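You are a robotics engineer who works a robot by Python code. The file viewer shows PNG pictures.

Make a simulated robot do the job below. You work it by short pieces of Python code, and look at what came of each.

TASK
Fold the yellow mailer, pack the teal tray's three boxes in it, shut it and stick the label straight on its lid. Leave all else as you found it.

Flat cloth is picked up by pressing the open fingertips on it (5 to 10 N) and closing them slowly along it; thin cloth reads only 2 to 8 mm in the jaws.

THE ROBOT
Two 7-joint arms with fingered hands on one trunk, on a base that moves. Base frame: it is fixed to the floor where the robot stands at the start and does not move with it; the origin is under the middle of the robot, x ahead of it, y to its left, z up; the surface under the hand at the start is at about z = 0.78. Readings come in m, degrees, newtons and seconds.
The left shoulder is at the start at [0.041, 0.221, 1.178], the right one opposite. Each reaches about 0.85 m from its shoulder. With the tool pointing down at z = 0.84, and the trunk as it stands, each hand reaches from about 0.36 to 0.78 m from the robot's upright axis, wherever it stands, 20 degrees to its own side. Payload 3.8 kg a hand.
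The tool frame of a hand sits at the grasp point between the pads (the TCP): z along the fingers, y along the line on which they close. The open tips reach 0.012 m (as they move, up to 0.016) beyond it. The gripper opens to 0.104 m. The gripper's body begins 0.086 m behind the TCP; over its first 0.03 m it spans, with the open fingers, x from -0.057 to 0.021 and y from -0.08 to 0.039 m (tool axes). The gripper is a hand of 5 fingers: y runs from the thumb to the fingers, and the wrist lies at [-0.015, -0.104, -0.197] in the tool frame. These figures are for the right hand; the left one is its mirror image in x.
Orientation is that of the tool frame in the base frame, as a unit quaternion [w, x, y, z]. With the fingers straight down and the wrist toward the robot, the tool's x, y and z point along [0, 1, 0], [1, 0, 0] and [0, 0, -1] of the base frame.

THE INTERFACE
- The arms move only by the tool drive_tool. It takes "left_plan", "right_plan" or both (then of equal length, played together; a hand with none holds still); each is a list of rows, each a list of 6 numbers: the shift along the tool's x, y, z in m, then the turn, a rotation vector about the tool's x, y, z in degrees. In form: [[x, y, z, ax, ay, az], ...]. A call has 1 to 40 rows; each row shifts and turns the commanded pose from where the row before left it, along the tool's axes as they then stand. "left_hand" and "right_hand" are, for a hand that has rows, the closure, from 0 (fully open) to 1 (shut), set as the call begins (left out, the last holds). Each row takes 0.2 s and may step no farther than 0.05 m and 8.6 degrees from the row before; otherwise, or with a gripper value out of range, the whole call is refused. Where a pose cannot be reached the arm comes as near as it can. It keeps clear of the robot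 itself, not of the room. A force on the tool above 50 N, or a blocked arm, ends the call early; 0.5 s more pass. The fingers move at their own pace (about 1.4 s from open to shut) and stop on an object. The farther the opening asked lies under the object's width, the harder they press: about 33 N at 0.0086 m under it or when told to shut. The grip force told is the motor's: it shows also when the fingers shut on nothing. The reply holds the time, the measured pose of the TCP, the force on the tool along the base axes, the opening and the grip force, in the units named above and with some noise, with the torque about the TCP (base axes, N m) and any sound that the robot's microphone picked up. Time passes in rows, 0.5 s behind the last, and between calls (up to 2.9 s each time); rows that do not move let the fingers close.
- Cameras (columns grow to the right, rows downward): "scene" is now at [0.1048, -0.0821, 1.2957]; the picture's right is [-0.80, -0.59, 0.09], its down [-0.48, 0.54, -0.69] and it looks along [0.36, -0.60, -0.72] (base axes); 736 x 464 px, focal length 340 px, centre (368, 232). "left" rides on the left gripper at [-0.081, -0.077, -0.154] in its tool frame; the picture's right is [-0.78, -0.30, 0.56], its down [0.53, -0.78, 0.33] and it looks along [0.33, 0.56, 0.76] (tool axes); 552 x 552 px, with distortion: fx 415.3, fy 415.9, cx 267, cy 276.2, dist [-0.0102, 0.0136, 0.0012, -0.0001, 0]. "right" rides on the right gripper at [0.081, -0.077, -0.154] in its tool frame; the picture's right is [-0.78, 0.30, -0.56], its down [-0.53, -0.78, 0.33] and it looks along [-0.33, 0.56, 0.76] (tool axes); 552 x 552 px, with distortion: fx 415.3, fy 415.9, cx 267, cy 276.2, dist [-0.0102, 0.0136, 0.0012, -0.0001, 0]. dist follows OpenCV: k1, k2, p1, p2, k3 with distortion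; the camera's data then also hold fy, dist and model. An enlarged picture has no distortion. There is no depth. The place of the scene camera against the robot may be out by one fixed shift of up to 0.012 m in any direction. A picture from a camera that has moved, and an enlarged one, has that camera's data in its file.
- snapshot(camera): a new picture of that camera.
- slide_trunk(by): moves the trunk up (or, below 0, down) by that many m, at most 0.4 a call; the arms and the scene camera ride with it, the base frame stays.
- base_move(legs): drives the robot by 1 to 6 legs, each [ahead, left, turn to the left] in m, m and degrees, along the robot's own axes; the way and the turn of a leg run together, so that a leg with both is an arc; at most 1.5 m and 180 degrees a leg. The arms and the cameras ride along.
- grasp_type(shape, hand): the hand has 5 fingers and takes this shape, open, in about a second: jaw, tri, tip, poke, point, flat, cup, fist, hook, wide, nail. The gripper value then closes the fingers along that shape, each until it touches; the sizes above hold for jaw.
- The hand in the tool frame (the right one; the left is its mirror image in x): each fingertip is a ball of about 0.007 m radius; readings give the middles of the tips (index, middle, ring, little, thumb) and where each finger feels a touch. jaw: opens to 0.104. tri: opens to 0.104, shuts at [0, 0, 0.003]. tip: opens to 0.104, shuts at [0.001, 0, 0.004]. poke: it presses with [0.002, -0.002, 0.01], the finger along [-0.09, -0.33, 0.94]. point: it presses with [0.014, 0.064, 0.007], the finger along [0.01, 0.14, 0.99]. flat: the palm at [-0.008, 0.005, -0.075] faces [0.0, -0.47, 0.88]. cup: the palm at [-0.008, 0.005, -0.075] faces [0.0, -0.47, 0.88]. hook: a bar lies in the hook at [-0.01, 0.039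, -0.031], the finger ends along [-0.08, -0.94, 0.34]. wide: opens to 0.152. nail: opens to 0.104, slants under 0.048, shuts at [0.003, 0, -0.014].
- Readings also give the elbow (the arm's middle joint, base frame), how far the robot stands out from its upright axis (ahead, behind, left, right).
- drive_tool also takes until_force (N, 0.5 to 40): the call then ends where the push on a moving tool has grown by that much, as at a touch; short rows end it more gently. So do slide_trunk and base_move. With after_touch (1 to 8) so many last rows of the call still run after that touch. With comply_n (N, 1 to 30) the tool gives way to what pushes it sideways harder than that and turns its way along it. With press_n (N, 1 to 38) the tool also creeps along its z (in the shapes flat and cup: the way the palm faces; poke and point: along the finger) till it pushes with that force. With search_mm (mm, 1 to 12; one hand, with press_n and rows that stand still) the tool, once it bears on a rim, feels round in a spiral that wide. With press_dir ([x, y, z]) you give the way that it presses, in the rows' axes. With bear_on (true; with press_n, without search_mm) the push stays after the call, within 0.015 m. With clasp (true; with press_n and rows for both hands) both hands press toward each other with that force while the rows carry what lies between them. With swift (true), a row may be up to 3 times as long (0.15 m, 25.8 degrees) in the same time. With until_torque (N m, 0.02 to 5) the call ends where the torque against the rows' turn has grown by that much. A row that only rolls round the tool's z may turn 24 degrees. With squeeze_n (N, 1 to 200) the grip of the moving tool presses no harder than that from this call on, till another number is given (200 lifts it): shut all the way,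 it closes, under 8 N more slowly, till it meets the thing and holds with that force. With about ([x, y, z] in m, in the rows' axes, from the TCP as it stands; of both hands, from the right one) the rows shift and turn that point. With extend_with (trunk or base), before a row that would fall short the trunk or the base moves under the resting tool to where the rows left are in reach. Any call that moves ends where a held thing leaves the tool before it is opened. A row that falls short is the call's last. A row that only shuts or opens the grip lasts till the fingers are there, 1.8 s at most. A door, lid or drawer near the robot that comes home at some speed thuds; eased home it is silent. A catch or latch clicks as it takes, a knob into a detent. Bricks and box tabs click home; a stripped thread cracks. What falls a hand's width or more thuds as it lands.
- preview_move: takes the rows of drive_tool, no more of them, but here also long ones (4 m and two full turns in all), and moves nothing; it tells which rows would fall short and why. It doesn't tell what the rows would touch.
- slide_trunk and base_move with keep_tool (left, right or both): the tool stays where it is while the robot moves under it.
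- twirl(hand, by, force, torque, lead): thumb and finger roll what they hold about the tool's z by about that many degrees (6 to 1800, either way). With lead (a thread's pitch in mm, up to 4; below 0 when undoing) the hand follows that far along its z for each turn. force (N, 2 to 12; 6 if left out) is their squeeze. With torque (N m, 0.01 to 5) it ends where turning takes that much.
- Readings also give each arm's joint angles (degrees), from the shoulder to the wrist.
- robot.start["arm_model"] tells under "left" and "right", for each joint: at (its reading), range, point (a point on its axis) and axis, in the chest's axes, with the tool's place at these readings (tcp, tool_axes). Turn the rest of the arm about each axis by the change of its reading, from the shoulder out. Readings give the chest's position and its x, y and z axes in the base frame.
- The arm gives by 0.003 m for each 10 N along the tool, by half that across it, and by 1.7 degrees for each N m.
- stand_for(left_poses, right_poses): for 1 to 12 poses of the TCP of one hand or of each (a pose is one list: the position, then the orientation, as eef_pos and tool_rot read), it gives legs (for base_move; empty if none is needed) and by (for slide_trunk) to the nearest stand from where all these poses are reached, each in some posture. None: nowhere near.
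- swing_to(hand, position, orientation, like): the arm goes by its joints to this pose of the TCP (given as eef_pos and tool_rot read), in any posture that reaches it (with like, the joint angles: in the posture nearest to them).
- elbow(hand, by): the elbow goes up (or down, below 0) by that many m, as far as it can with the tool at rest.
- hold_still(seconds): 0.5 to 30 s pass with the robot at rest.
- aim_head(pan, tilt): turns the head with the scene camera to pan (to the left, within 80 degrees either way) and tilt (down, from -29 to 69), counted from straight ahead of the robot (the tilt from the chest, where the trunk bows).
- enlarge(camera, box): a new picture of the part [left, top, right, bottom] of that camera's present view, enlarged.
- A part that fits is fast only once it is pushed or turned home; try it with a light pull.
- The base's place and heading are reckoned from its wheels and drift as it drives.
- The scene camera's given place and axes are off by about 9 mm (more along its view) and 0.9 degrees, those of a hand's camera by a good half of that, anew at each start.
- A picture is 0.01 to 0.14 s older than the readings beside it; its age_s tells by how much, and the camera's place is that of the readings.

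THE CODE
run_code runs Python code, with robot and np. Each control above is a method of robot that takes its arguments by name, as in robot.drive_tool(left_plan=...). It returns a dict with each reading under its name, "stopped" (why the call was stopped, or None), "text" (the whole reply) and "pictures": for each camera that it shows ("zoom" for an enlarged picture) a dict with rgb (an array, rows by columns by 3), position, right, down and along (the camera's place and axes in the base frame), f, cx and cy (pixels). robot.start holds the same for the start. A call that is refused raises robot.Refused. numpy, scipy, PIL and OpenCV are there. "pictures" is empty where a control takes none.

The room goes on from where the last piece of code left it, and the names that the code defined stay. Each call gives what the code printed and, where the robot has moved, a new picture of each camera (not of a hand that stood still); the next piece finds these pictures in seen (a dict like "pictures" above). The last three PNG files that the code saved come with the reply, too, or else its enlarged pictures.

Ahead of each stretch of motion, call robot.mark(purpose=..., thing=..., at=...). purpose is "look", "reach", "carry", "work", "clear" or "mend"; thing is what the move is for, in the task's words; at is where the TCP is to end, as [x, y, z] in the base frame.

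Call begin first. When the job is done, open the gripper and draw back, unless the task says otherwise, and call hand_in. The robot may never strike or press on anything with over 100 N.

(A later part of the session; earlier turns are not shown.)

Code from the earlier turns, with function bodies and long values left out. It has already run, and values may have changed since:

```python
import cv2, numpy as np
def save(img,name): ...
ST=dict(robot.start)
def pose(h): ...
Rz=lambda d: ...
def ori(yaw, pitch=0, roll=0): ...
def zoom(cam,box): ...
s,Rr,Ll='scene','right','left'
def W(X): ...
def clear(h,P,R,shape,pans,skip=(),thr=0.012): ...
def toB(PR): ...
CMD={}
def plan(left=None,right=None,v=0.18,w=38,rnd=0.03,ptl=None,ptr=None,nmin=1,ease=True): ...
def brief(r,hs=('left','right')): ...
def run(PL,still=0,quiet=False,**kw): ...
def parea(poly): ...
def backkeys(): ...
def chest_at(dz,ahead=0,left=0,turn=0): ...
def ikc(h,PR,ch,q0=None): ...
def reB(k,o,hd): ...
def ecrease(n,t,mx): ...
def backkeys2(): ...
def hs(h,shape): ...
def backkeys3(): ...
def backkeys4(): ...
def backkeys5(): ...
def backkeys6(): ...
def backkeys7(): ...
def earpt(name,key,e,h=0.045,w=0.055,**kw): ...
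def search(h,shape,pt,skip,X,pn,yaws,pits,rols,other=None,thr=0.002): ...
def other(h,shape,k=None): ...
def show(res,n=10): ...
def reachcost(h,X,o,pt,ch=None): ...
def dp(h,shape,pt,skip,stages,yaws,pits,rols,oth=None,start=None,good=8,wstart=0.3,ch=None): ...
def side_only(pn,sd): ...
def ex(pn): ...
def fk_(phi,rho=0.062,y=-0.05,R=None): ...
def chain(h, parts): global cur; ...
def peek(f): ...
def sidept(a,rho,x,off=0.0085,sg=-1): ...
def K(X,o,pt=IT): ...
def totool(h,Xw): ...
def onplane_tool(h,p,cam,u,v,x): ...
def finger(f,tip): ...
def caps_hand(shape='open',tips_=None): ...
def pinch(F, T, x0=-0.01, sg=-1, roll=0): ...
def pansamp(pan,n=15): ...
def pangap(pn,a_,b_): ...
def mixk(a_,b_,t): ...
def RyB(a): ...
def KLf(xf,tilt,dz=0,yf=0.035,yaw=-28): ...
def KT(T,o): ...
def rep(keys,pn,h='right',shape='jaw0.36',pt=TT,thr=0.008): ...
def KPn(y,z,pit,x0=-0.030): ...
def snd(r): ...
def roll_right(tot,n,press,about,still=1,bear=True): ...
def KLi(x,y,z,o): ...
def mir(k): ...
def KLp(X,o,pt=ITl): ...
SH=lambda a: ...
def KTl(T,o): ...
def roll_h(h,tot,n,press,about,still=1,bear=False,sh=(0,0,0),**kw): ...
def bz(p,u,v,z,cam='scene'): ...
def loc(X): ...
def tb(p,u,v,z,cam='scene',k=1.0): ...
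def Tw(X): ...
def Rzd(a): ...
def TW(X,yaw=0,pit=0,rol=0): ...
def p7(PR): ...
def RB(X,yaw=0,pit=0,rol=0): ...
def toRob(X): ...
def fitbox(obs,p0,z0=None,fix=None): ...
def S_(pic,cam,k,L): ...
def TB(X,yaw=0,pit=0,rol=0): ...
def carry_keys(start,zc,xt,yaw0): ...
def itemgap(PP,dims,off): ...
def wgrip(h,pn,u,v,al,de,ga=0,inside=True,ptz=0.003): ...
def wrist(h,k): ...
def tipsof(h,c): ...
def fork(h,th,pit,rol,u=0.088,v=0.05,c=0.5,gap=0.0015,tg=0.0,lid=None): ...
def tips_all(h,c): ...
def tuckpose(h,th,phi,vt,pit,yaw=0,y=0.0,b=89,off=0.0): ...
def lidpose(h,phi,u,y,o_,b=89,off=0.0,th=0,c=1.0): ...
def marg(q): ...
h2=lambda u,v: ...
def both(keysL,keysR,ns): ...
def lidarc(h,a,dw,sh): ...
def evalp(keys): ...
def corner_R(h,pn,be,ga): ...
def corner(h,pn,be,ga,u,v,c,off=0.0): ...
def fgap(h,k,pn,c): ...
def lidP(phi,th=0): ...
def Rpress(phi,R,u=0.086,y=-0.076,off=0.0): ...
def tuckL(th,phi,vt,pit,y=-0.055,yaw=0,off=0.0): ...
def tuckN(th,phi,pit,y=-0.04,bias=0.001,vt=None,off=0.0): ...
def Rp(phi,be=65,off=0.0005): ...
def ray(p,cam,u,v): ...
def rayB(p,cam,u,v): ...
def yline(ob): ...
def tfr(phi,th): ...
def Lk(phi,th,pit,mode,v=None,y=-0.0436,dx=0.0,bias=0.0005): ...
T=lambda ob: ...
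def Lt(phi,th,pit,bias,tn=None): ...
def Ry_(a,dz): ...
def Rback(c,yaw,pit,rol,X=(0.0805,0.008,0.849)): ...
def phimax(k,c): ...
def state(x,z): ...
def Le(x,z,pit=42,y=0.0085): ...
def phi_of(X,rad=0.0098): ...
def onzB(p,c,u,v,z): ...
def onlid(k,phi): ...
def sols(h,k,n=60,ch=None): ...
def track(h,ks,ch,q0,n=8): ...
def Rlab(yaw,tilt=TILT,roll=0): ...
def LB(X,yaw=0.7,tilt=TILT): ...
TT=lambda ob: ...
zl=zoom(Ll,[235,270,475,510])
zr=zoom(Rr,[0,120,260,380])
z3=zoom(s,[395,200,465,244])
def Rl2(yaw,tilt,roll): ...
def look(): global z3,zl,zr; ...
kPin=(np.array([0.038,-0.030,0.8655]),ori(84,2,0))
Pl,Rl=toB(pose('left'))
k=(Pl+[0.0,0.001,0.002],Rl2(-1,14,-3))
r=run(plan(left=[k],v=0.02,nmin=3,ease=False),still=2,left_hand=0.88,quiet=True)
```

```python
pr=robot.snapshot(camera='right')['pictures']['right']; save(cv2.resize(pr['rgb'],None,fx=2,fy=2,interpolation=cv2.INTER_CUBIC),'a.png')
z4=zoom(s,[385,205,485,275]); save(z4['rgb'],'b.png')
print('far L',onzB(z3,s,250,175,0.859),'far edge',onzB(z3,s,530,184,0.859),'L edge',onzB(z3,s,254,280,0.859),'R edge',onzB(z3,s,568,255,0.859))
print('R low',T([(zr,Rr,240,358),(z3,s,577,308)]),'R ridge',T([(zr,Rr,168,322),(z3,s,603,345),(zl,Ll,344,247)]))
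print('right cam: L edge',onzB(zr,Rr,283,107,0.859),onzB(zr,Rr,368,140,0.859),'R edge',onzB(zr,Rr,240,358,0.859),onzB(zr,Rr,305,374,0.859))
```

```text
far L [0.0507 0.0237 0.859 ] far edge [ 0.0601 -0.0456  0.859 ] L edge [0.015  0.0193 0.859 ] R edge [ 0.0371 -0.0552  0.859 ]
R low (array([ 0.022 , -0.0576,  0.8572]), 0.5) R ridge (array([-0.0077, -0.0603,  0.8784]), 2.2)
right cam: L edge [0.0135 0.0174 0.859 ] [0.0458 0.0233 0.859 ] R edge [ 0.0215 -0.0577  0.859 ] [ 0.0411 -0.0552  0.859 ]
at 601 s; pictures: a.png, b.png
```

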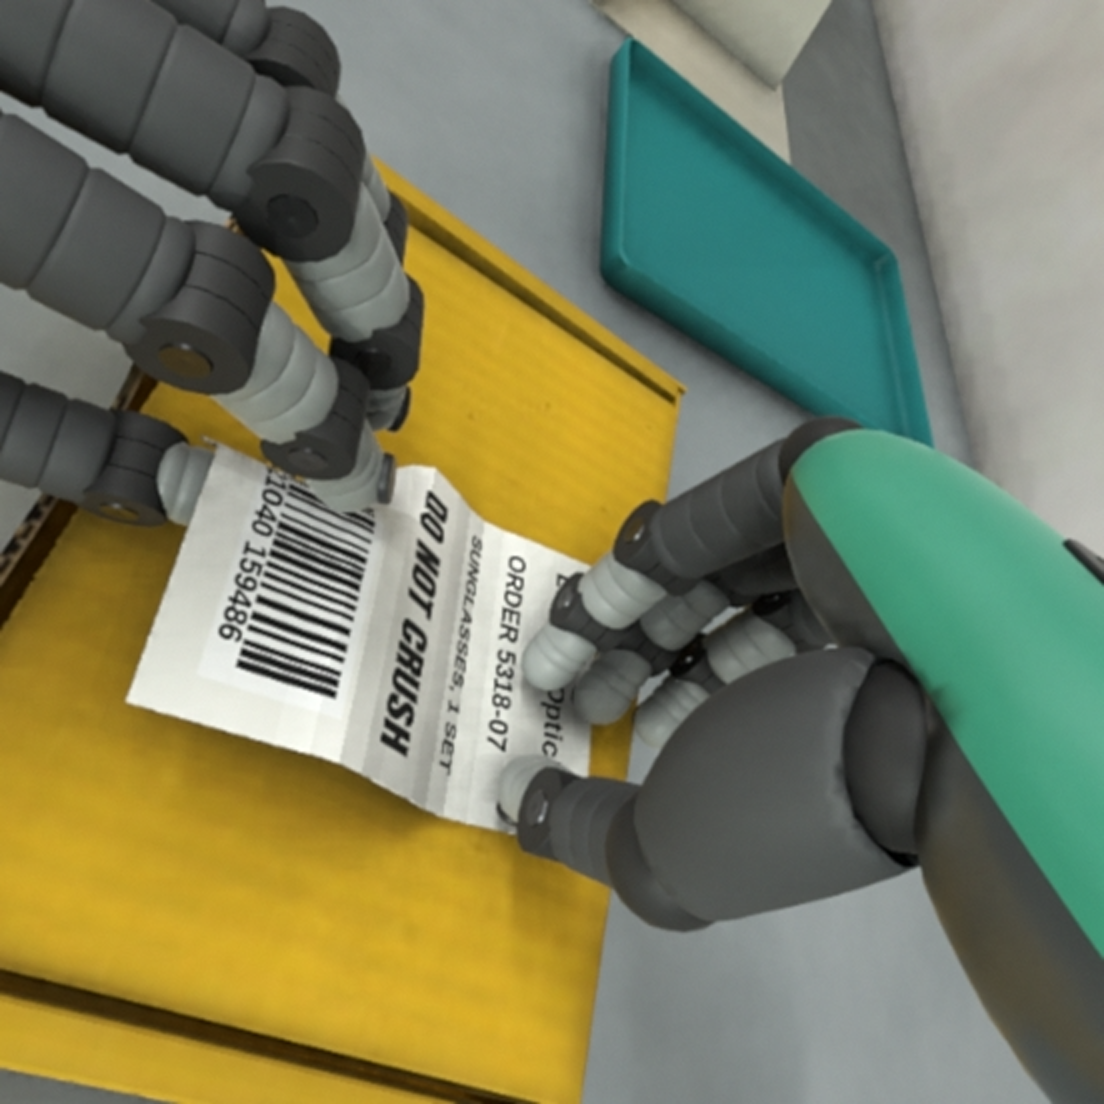

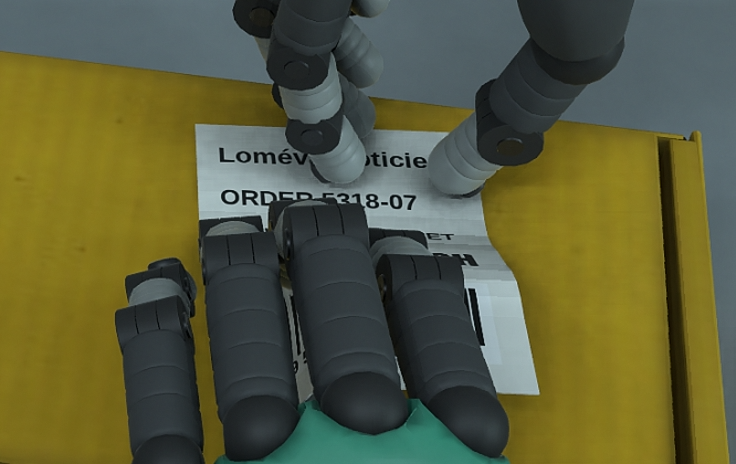

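```python
za=zoom(Rr,[60,180,200,320]); zb=zoom(Ll,[240,355,340,455]); zc=zoom(s,[395,235,465,279])
save(za['rgb'],'a.png'); save(zb['rgb'],'b.png'); save(zc['rgb'],'c.png')
print('near R',T([(pr,Rr,63.5,349.7),(zl,Ll,293,237),(z4,s,539,394)]))
print(ST['left_fingertips'])
```

```text
near R (array([-0.0479, -0.0654,  0.8812]), 0.5)
[[-0.0057, 0.0146, 0.0043], [0.0115, 0.0135, 0.0037], [0.0266, 0.0127, -0.0002], [0.0426, 0.0161, -0.0129], [0.0012, -0.023, 0.0026]]
at 601 s; pictures: a.png, b.png, c.png
```

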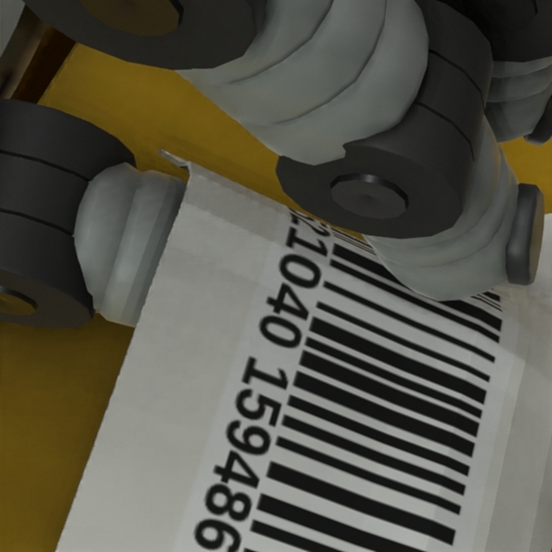

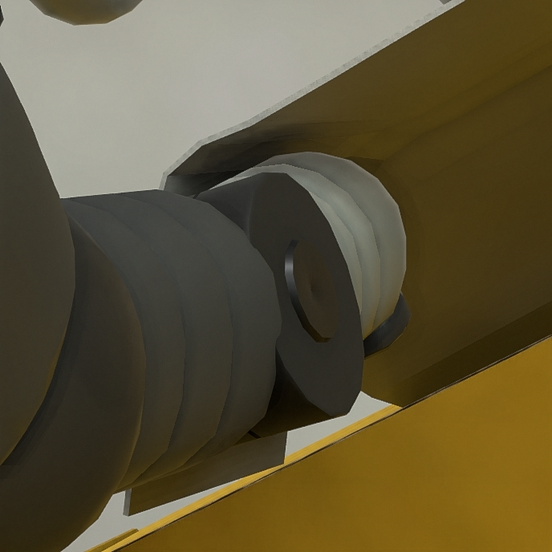

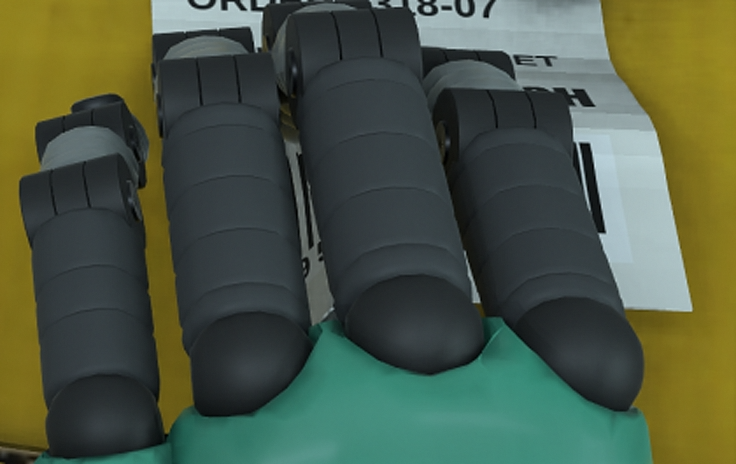

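```python
print('tip',T([(za,Rr,163,151),(zb,Ll,127,515)]),'fold start',T([(za,Rr,189,168),(zb,Ll,163,178)]))
o,d=rayB(zb,Ll,285,463)
for y in (0.0,0.005,0.01): print((o+d*(y-o[1])/d[1]).round(4))
print('kink L',T([(zr,Rr,238,59),(z3,s,256,292)]), [onzB(zr,Rr,238,59,z) for z in (0.865,0.87,0.875,0.88)])
P,R=toB(pose('left')); print((P+np.array(ST['left_fingertips'])@R.T).round(4))
print('lid front',T([(seen['scene'],s,421,282.5),(seen['left'],Ll,252,456)]))
```

```text
tip (array([-0.058 , -0.0013,  0.8607]), 1.1) fold start (array([-0.0552, -0.0151,  0.8816]), 0.9)
[-0.037   0.      0.8594]
[-0.0303  0.005   0.8594]
[-0.0236  0.01    0.8593]
kink L (array([-0.0066,  0.0167,  0.8734]), 3.7) [array([-0.007 ,  0.0198,  0.865 ]), array([-0.0086,  0.0158,  0.87  ]), array([-0.0102,  0.0118,  0.875 ]), array([-0.0118,  0.0078,  0.88  ])]
[[-0.0344 -0.0218  0.908 ]
 [-0.038  -0.005   0.9069]
 [-0.0444  0.0093  0.907 ]
 [-0.0583  0.0233  0.9132]
 [-0.0463 -0.0171  0.872 ]]
lid front (array([-0.0768, -0.0084,  0.8598]), 1.2)
at 601 s; pictures: none, as the robot has not moved
```

```python
CMD.clear(); Pl,Rl=toB(pose('left'))
k=(Pl+[0.008,0.005,0.011],Rl)
robot.mark(purpose='mend',thing='label (raise its near end so the folded corner springs flat)',at=W(k[0]).tolist())
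r=run(plan(left=[k],v=0.015,nmin=4,ease=False),still=3,quiet=True); brief(r)
def look2():
    global zl,zr,z3
    zl=zoom(Ll,[235,260,475,500]); zr=zoom(Rr,[40,170,320,450]); z3=zoom(s,[385,205,485,275])
    save(zl['rgb'],'a.png'); save(zr['rgb'],'b.png'); save(z3['rgb'],'c.png')
look2()
```

```text
t=603.2 stop=None
 l tcp[-0.0357 -0.0118  0.9071] idx[-0.0284 -0.0167  0.9195] thb[-0.0356 -0.012   0.8907] F[ 0.2 -0.9  0.2] w=0.0119 g=0.1 q=[33, 6, -81, 81, -87, -80, 106]
 r tcp[ 0.0377 -0.0306  0.8739] idx[ 0.0338 -0.015   0.8703] thb[ 0.0363 -0.0465  0.8704] F[-0.1 -0.3 -0.3] w=0.0151 g=0.0 q=[51, 31, -40, 77, 78, -74, -51]
  >left_mean force: [-0.42, -0.58, -0.09]
  >left_touch: [-, -, -, -, [0.0012, -0.01, 0.0038]]
  >right_mean force: [-0.01, -0.12, -0.11]
  >left joints allow a turn about the tool's z of: [260.0, -40.0]
at 603 s; pictures: scene, left, a.png, b.png, c.png
```

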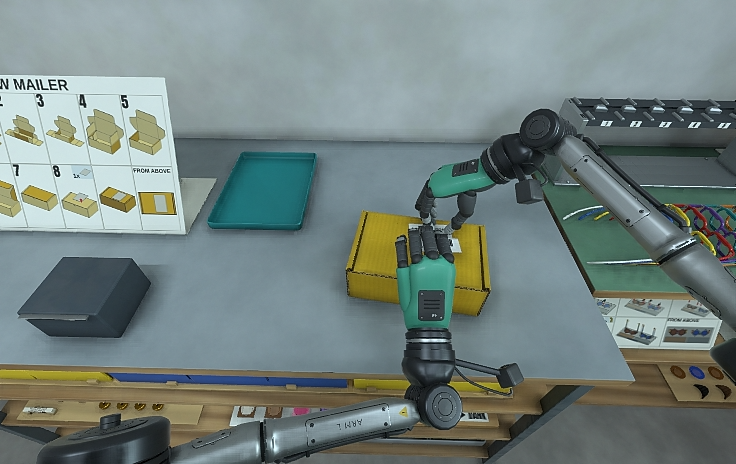

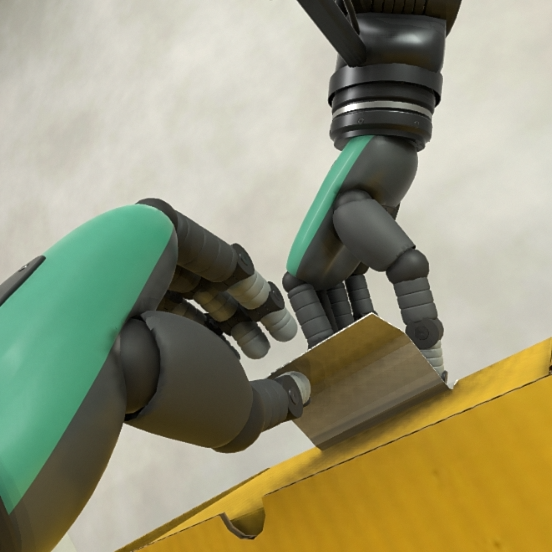

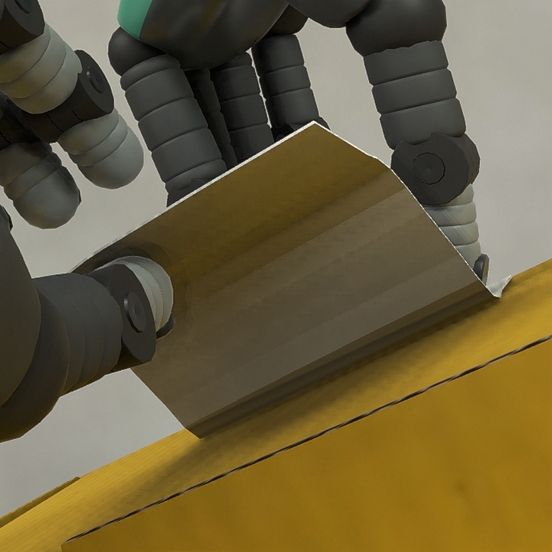

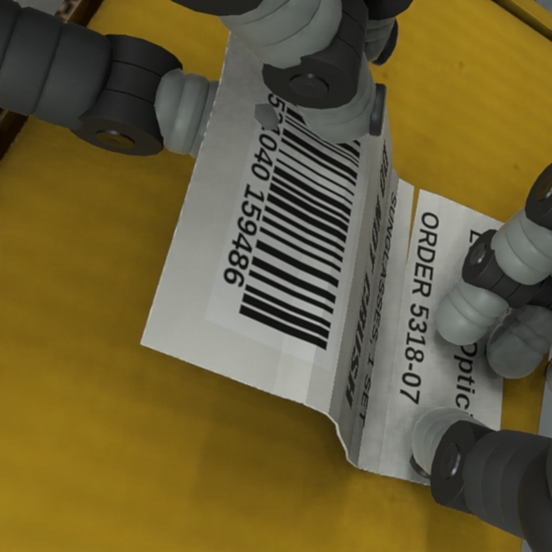

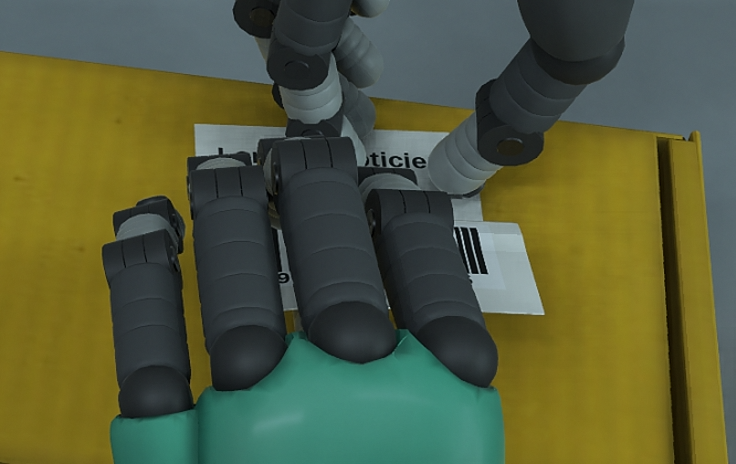

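```python
print('near R',T([(zr,Rr,141,345),(zl,Ll,313,122),(z3,s,544,314)]))
print('ridge R',T([(zr,Rr,330,415),(zl,Ll,379,159),(z3,s,518,224)]))
print('low R',T([(zr,Rr,352,465),(zl,Ll,497,296)]))
print('low L',T([(zr,Rr,412,186),(zl,Ll,200,438)]))
print('near edge',T([(zr,Rr,222,80),(zl,Ll,110,245)]),T([(zr,Rr,230,33),(zl,Ll,75,268)]))
print('far L',onzB(z3,s,194,125,0.859),'far edge',onzB(z3,s,447,132,0.859))
za=zoom(Rr,[100,130,260,290]); zb=zoom(Ll,[245,350,345,450]); save(za['rgb'],'a.png'); save(zb['rgb'],'b.png')
```

```text
near R (array([-0.0384, -0.0628,  0.8991]), 2.2)
ridge R (array([-0.0027, -0.0583,  0.892 ]), 2.6)
low R (array([ 0.0209, -0.0561,  0.8588]), 1.1)
low L (array([0.0167, 0.0224, 0.8566]), 2.8)
near edge (array([-0.0436, -0.0144,  0.8992]), 0.7) (array([-0.0455, -0.005 ,  0.8992]), 1.8)
far L [0.0504 0.024  0.859 ] far edge [ 0.0602 -0.0455  0.859 ]
at 603 s; pictures: a.png, b.png
```

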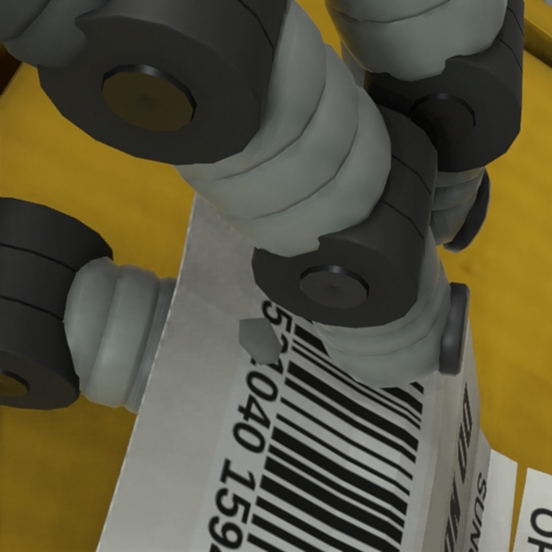

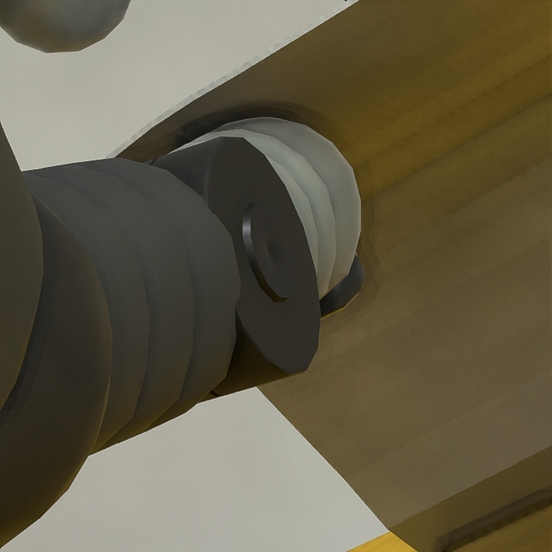

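```python
CMD.clear(); Pr,Rr0=toB(pose('right')); Pl,Rl=toB(pose('left'))
kHold=(np.array([0.036,-0.0855,0.8675]),ori(84,2,0))
robot.mark(purpose='mend',thing='lid of the mailer (hold it down while the askew label is peeled back)',at=W(kHold[0]).tolist())
r=run(plan(right=[(Pr+[0,-0.012,0.007],Rr0),(kHold[0]+[0,0,0.011],kHold[1])],v=0.08,rnd=0.005))
r=run(plan(right=[(kHold[0]+[0,0,-0.002],kHold[1])],v=0.02,ease=False),still=2,until_force=9)
k=(Pl+[0.002,-0.001,-0.006],Rl)
robot.mark(purpose='mend',thing='label (pinch its near end again)',at=W(k[0]).tolist())
r=run(plan(left=[k],v=0.02,nmin=2,ease=False),still=3,left_hand=1.0,squeeze_n=12,quiet=True); brief(r); print(ST['left_fingertips'])
look2()
```

```text
t=604.9 stop=None
 r tcp[ 0.039  -0.0854  0.8789] idx[ 0.0352 -0.0699  0.8753] thb[ 0.0377 -0.1013  0.8754] F[-0.9 -0.7  0.1] w=0.0151 g=0.1 q=[49, 37, -36, 79, 82, -77, -55]
  >left_touch: [-, -, -, -, [0.0013, -0.0074, 0.0036]]
  >right joints allow a turn about the tool's z of: [140.0, -80.0]
t=606.6 stop=stopped in row 6 (right hand): the force on the tool changed by as much as was asked; the commanded pose now lies on the row's line, as far along as the tool got
 r tcp[ 0.0391 -0.0849  0.8715] idx[ 0.0352 -0.0694  0.868 ] thb[ 0.0378 -0.1008  0.8679] F[-0.6 -0.4  1.9] w=0.0158 g=0.0 q=[48, 37, -36, 78, 82, -76, -56]
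  >left_mean force: [0.34, -0.5, -0.05]
  >left_touch: [-, -, -, -, [0.0003, -0.0089, 0.004]]
  >right_mean force: [-0.51, 0.49, 8.87]
  >right_touch: [-, [-0.0135, 0.0121, 0.0103], -, -, -]
  >right joints allow a turn about the tool's z of: [180.0, -70.0]
  >stopped in row 6 (right hand): the force on the tool changed by as much as was asked; the commanded pose now lies on the row's line, as far along as the tool got
t=608.1 stop=None
 l tcp[-0.0331 -0.0139  0.8989] idx[-0.0278 -0.0185  0.9016] thb[-0.0341 -0.0136  0.8943] F[ 0.8 -0.5  0.1] w=0.0030 g=11.5 q=[33, 6, -82, 79, -87, -81, 107]
 r tcp[ 0.0393 -0.0851  0.8717] idx[ 0.0354 -0.0695  0.8681] thb[ 0.038  -0.101   0.8681] F[ 0.3 -1.1  2.1] w=0.0161 g=0.0 q=[48, 37, -36, 78, 82, -76, -56]
  >left_mean force: [0.27, 0.59, 0.27]
  >left_touch: [[-0.0021, -0.0006, 0.0018], [0.0082, -0.0015, 0.0002], -, -, [0.0, -0.0002, 0.0014]]
  >right_mean force: [-0.98, -0.04, 2.07]
  >right_touch: [-, [-0.012, 0.0134, 0.0114], -, -, -]
  >left joints allow a turn about the tool's z of: [260.0, -40.0]
[[-0.0054, 0.0037, 0.0037], [0.0107, 0.0019, 0.002], [0.0271, 0.0011, 0.0002], [0.0428, 0.003, -0.0123], [0.0005, -0.0047, 0.0003]]
at 608 s; pictures: scene, right, left, a.png, b.png, c.png
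```

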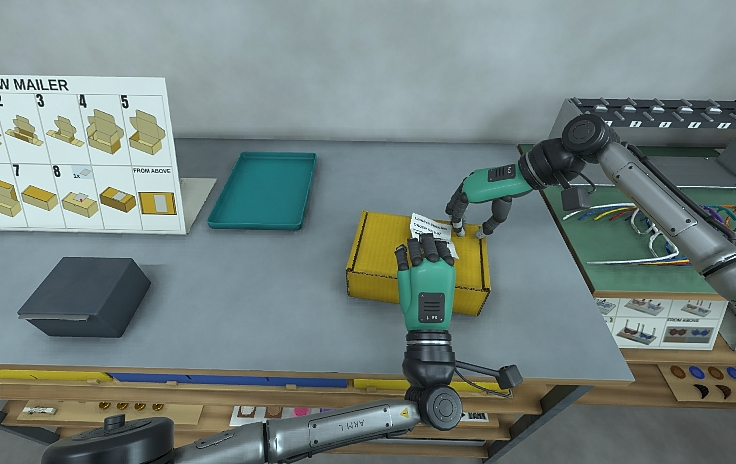

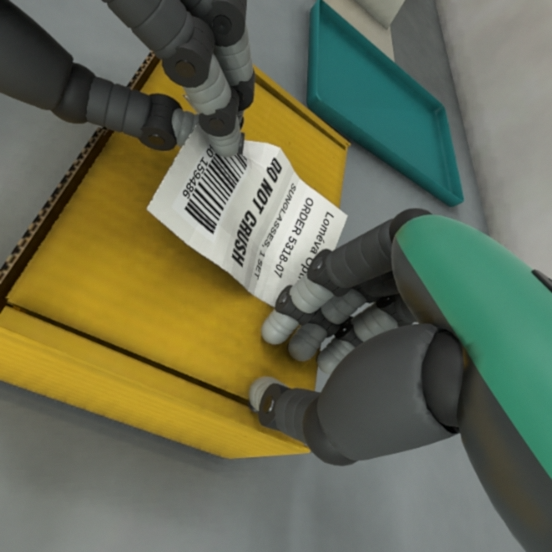

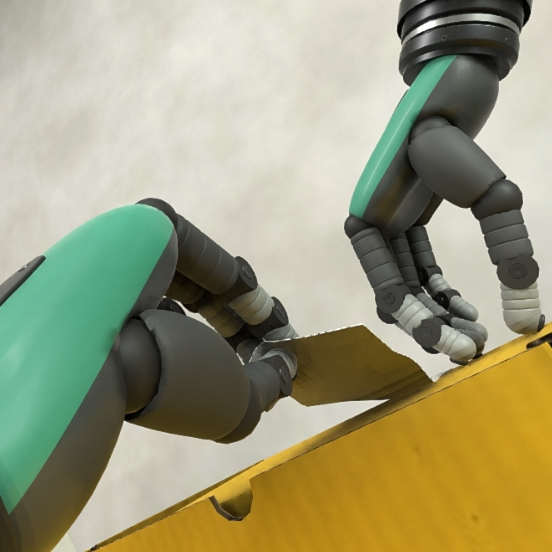

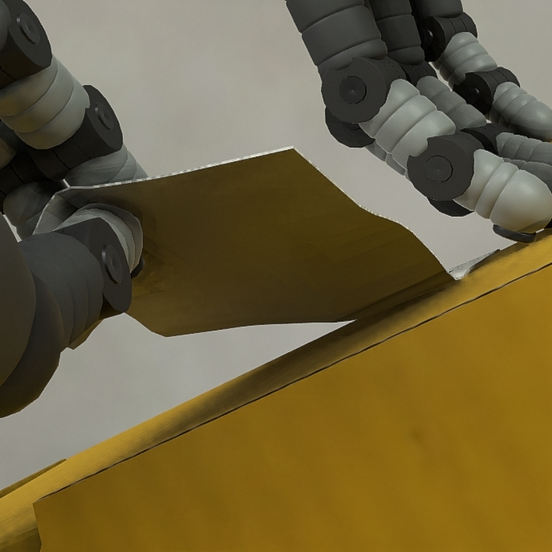

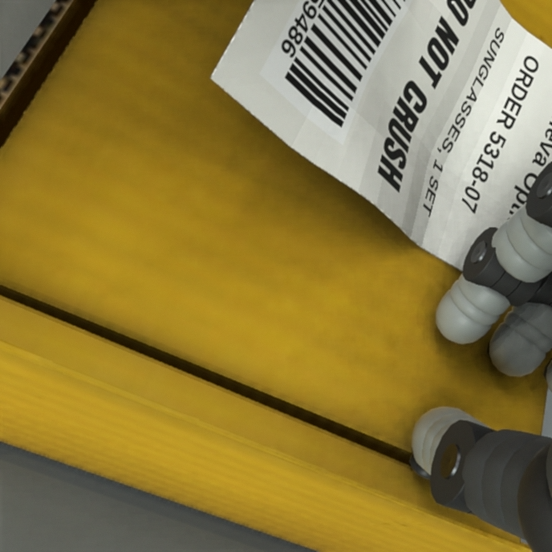

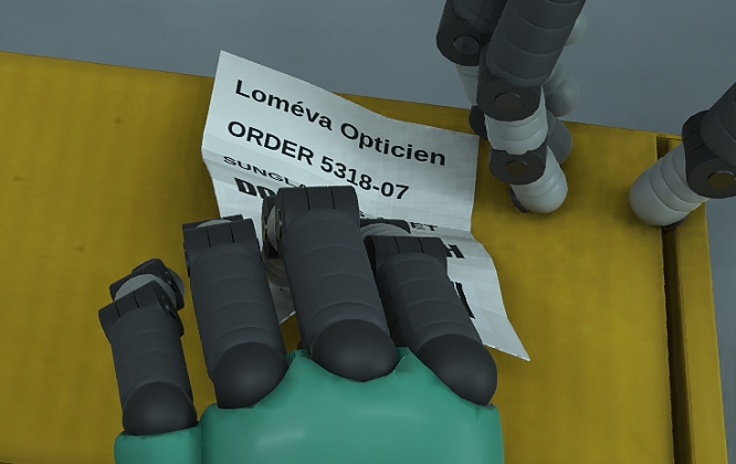

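```python
pr=seen['right']
print('far R',onzB(z3,s,478,136,0.859),T([(z3,s,478,136),(zl,Ll,499,250)]))
print('low R',T([(z3,s,470,230),(zl,Ll,458,279),(zr,Rr,422,248)]))
print('far mid',onzB(z3,s,388,119,0.859))
print('far L',T([(z3,s,221,50),(pr,Rr,347,215)]))
print('L kink',T([(z3,s,202,150),(pr,Rr,297,176)]))
print('near R',T([(z3,s,529,360),(zl,Ll,295,147),(zr,Rr,211,78)]))
za=zoom(Rr,[130,110,370,350]); save(za['rgb'],'a.png')
zb=zoom(Ll,[340,330,480,470]); save(zb['rgb'],'b.png')
```

```text
far R [ 0.0602 -0.0541  0.859 ] (array([ 0.0591, -0.0536,  0.8599]), 0.4)
low R (array([ 0.0247, -0.0524,  0.8583]), 1.0)
far mid [ 0.0625 -0.0292  0.859 ]
far L (array([0.0639, 0.0193, 0.8761]), 0.1)
L kink (array([0.0234, 0.0208, 0.8767]), 0.0)
near R (array([-0.044 , -0.0618,  0.8887]), 1.1)
at 608 s; pictures: a.png, b.png
```

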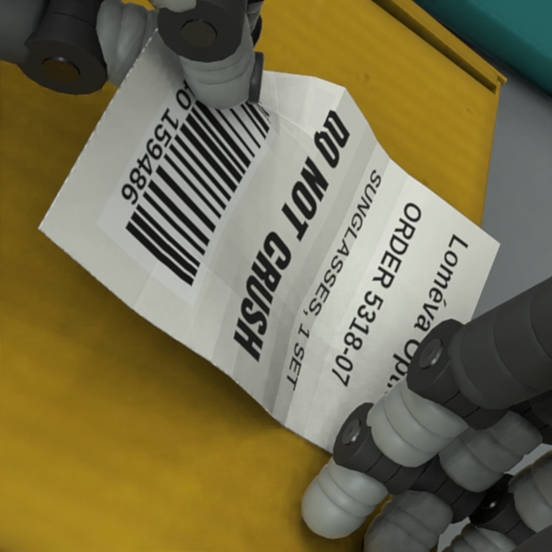

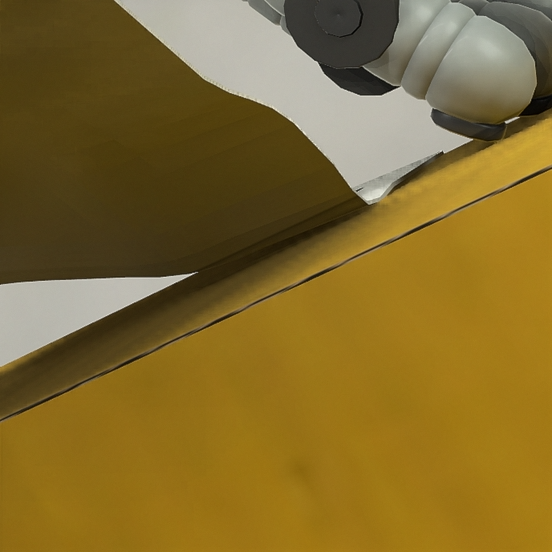

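```python
CMD.clear(); Pl,Rl=toB(pose('left'))
c=np.array([0.045,-0.02,0.0]); Rq=Rz(-7)
k=(c+Rq@(Pl-c)+[-0.005,0,0.001],Rq@Rl); print(k[0])
robot.mark(purpose='mend',thing='label (turn it straight)',at=W(k[0]).tolist())
r=run(plan(left=[k],v=0.015,nmin=5,ease=False),still=2); print(ST['left_fingertips'])
def look3():
    global zl,zr,z3
    zl=zoom(Ll,[235,260,475,500]); zr=zoom(Rr,[110,90,380,360]); z3=zoom(s,[385,205,485,275])
    save(zl['rgb'],'a.png'); save(zr['rgb'],'b.png'); save(z3['rgb'],'c.png')
look3()
```

```text
[-0.0368 -0.0044  0.8999]
t=609.8 stop=None
 l tcp[-0.0373 -0.0031  0.8998] idx[-0.0333 -0.009   0.9025] thb[-0.037  -0.0029  0.8943] F[0.5 0.2 0. ] w=0.0011 g=12.3 q=[34, 13, -83, 85, -87, -75, 110]
  >left_mean force: [0.28, -0.01, -0.02]
  >left_touch: [[-0.004, -0.0012, 0.0018], [0.0071, -0.0036, 0.0021], -, -, [0.0001, -0.001, 0.0023]]
  >right_mean force: [-0.3, 0.54, 1.56]
  >right_touch: [-, [-0.013, 0.0122, 0.0115], -, -, -]
  >left joints allow a turn about the tool's z of: [280.0, -70.0]
[[-0.0061, 0.0035, 0.003], [0.0111, 0.0011, 0.0022], [0.0264, 0.0001, 0.0], [0.043, 0.0023, -0.0115], [0.0002, -0.0052, 0.0017]]
at 610 s; pictures: scene, left, a.png, b.png, c.png
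```

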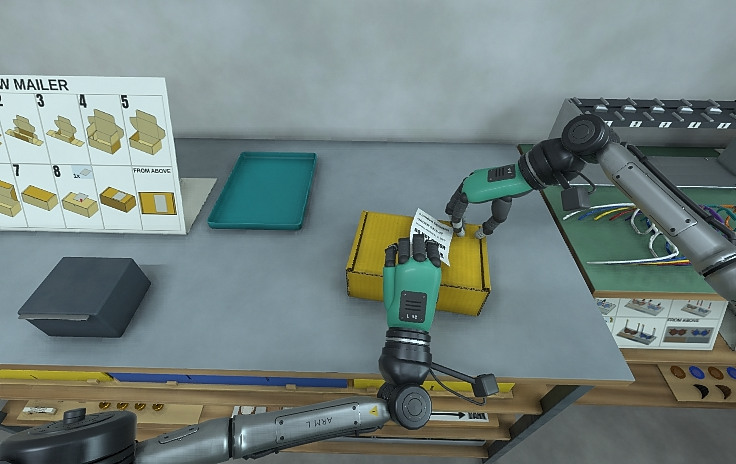

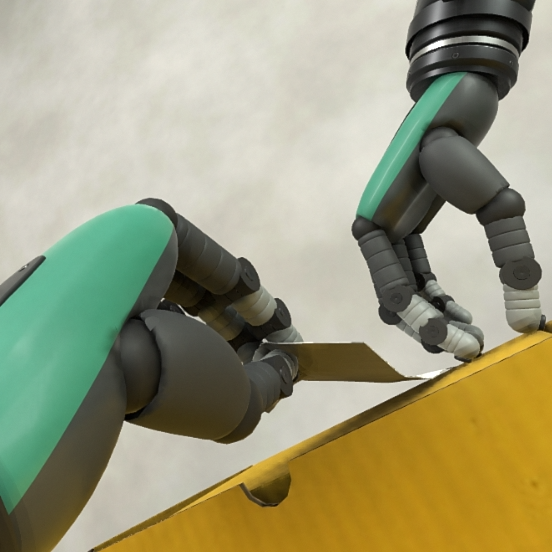

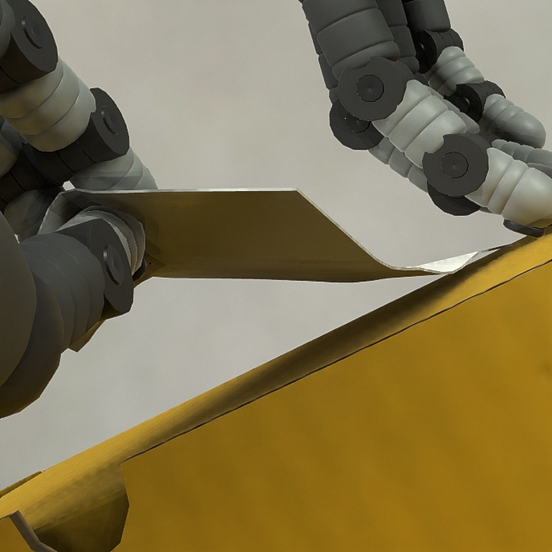

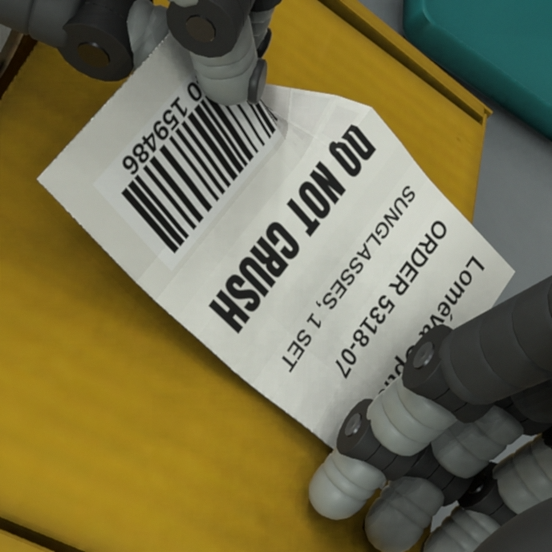

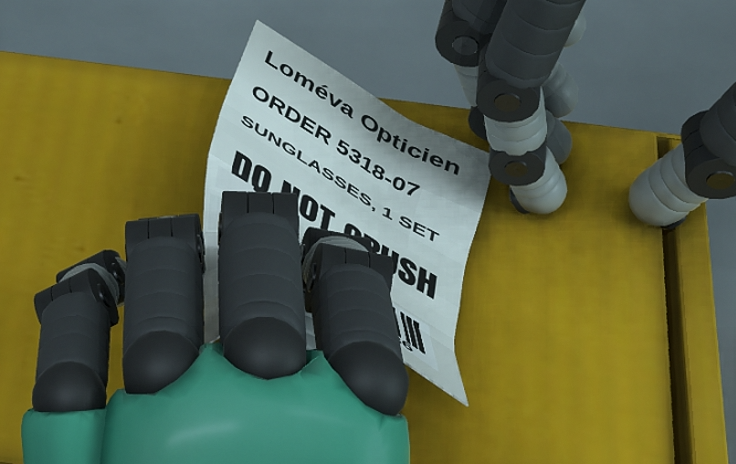

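```python
fR=T([(z3,s,491,152),(zl,Ll,500,247)]); nR=T([(z3,s,468,406),(zl,Ll,297,189),(zr,Rr,38,180)]); fL=T([(z3,s,257,19),(zr,Rr,515,271)])
print('far R',fR,'near R',nR,'far L',fL)
print('R mid',T([(z3,s,456,335),(zl,Ll,385,262),(zr,Rr,157,304)]),'R low',T([(z3,s,470,245),(zr,Rr,290,416)]))
P,R=toB(pose('left')); th_=P+R@np.array(ST['left_fingertips'][4]); g=th_+[0.001,0,0.0055]
print('grip',g,np.linalg.norm(g-nR[0]),np.linalg.norm(g-fR[0]))
```

```text
far R (array([ 0.0519, -0.0562,  0.8612]), 1.0) near R (array([-0.0555, -0.0485,  0.8833]), 1.6) far L (array([0.0682, 0.0108, 0.8851]), 0.0)
R mid (array([-0.0208, -0.0476,  0.8676]), 2.3) R low (array([ 0.023 , -0.0524,  0.8559]), 1.3)
grip [-0.036  -0.0029  0.8998] 0.05227099378499806 0.10981179306636098
at 610 s; pictures: none, as the robot has not moved
```

```python
CMD.clear(); Pl,Rl=toB(pose('left'))
k=(Pl+[-0.004,0,0.005],Rl)
robot.mark(purpose='mend',thing='label (let it unfold on the thumb)',at=W(k[0]).tolist())
r=run(plan(left=[k],v=0.02,nmin=2,ease=False),still=6,left_hand=0.9); print(ST['left_fingertips'])
look3()
```

```text
t=611.9 stop=None
 l tcp[-0.0396 -0.0039  0.9048] idx[-0.0346 -0.0101  0.9115] thb[-0.0413 -0.0033  0.8945] F[-0.4 -0.2 -0.8] w=0.0094 g=0.1 q=[34, 13, -83, 87, -87, -75, 109]
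  >left_mean force: [-0.28, -0.01, -0.24]
  >left_touch: [-, -, -, -, [-0.0021, -0.0039, 0.0024]]
  >right_mean force: [0.17, 0.3, 2.39]
  >right_touch: [-, [-0.014, 0.0133, 0.0119], -, -, -]
  >left joints allow a turn about the tool's z of: [280.0, -70.0]
[[-0.0065, 0.0076, 0.003], [0.0109, 0.0055, 0.0033], [0.0271, 0.0047, 0.0002], [0.0422, 0.0069, -0.0118], [0.0008, -0.0104, 0.001]]
at 612 s; pictures: scene, left, a.png, b.png, c.png
```

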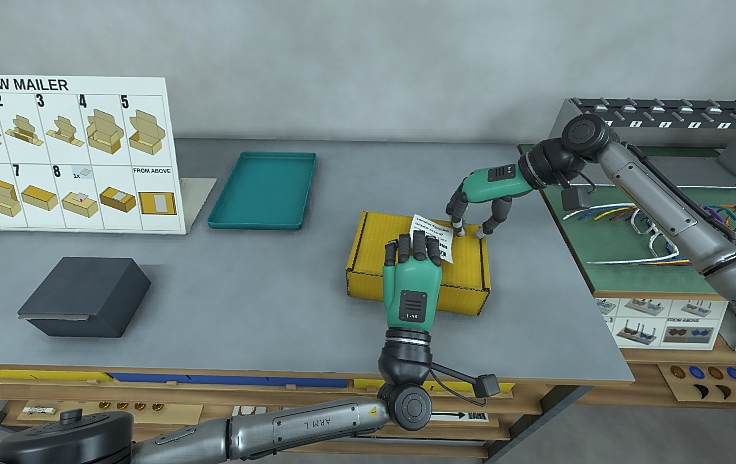

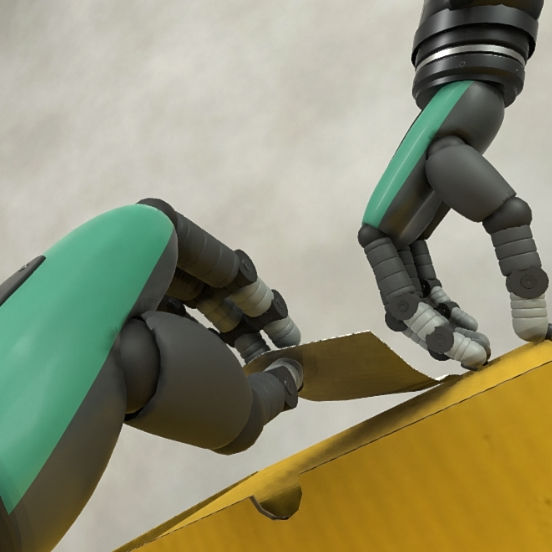

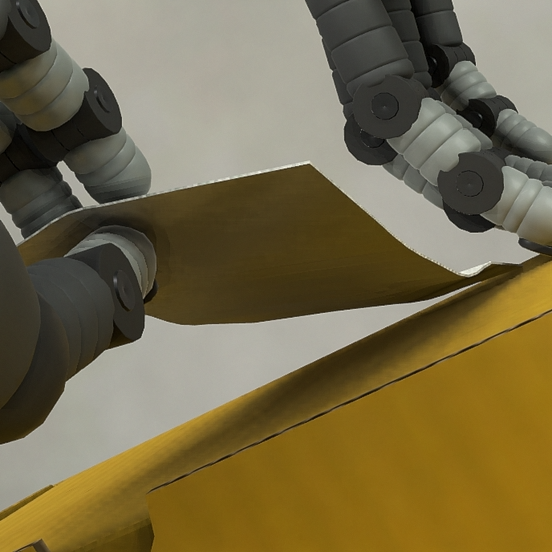

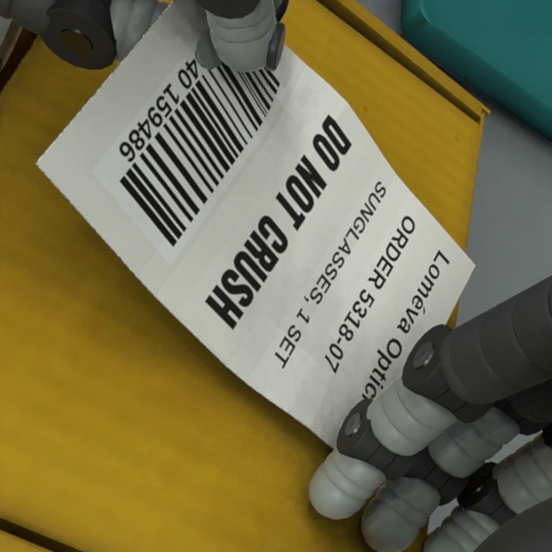

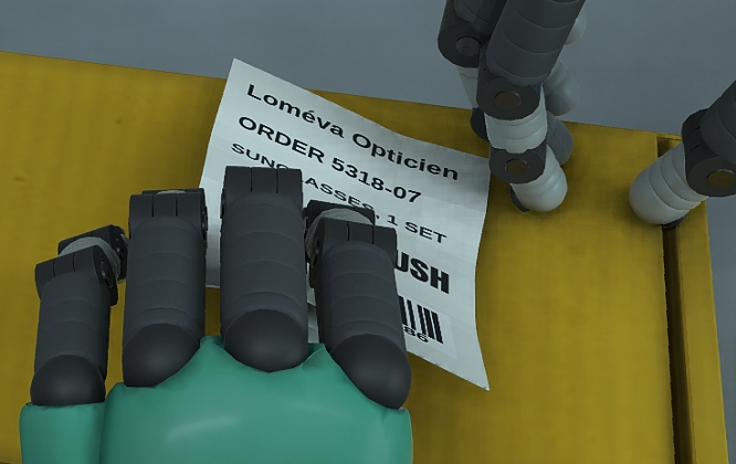

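```python
fR=T([(z3,s,490,158),(zl,Ll,522,265)]); nR=T([(z3,s,489,390),(zl,Ll,309,163),(zr,Rr,36,163)]); fL=T([(z3,s,234,58),(zr,Rr,475,264)])
print('far R',fR,onzB(z3,s,490,158,0.859),'near R',nR,'far L',fL)
print('L mid',T([(z3,s,208,152),(zr,Rr,345,100)]),'R mid',T([(z3,s,475,272),(zl,Ll,461,275),(zr,Rr,233,374)]))
za=zoom(Rr,[140,40,280,180]); zb=zoom(Ll,[230,310,330,410]); save(za['rgb'],'a.png'); save(zb['rgb'],'b.png')
```

```text
far R (array([ 0.0525, -0.0574,  0.8588]), 0.0) [ 0.0523 -0.0573  0.859 ] near R (array([-0.0564, -0.0519,  0.8908]), 0.9) far L (array([0.0624, 0.0156, 0.8751]), 0.0)
L mid (array([0.0017, 0.0186, 0.894 ]), 3.0) R mid (array([ 0.0042, -0.0528,  0.8639]), 1.0)
at 612 s; pictures: a.png, b.png
```

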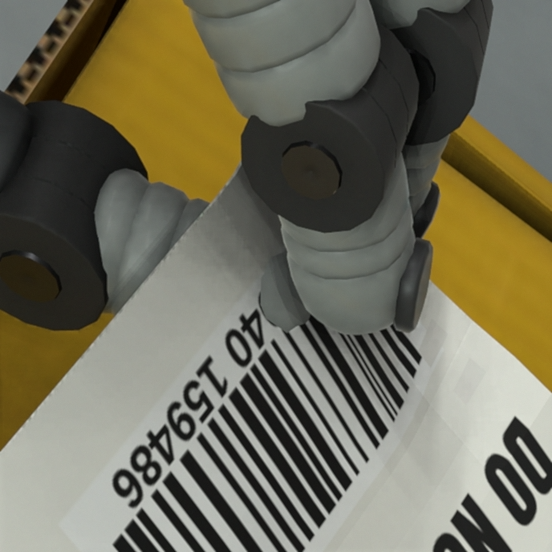

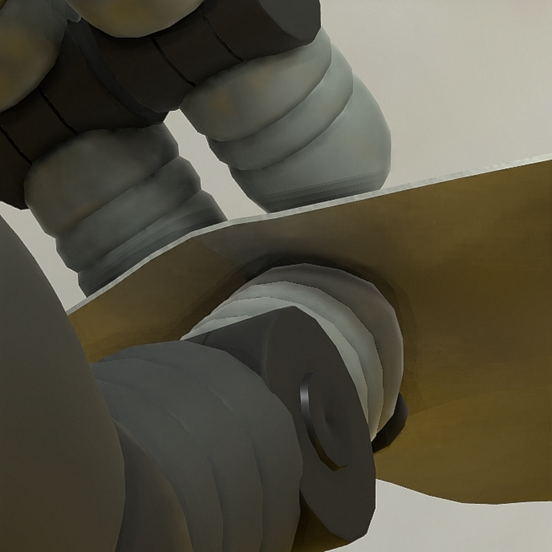

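```python
CMD.clear(); Pl,Rl=toB(pose('left'))
k=(Pl+[-0.001,0,-0.0105],Rl2(-8,20,-3))
print(clear('left',k[0],k[1],'jaw0.78',lidP(0,90),thr=0.01))
robot.mark(purpose='carry',thing='label (lay it flat on the lid)',at=W(k[0]).tolist())
r=run(plan(left=[k],v=0.012,w=10,nmin=5,ease=False),still=4,left_hand=0.8); print(ST['left_fingertips'])
look3()
```

```text
{'t2-lid': 5, 't2-tuck': 6, 't3-lid': 7, 't3-tuck': 7, 't2-front': 8, 't3-front': 10}
t=614.2 stop=None
 l tcp[-0.043  -0.0027  0.8953] idx[-0.0334 -0.009   0.9095] thb[-0.0469 -0.0029  0.8755] F[ 0.3  0.4 -0.4] w=0.0225 g=0.1 q=[32, 14, -81, 90, -82, -72, 104]
  >left_mean force: [0.04, 0.06, -0.03]
  >left_touch: [-, -, -, -, [-0.0013, -0.0136, 0.0043]]
  >right_mean force: [0.42, -0.06, 2.42]
  >right_touch: [-, [-0.014, 0.0136, 0.0114], -, -, [0.0003, -0.0159, 0.0117]]
  >left joints allow a turn about the tool's z of: [290.0, -70.0]
[[-0.0065, 0.0166, 0.004], [0.0111, 0.0188, 0.004], [0.0266, 0.0177, -0.0005], [0.0415, 0.0201, -0.0113], [-0.0003, -0.0199, 0.0031]]
at 614 s; pictures: scene, left, a.png, b.png, c.png
```

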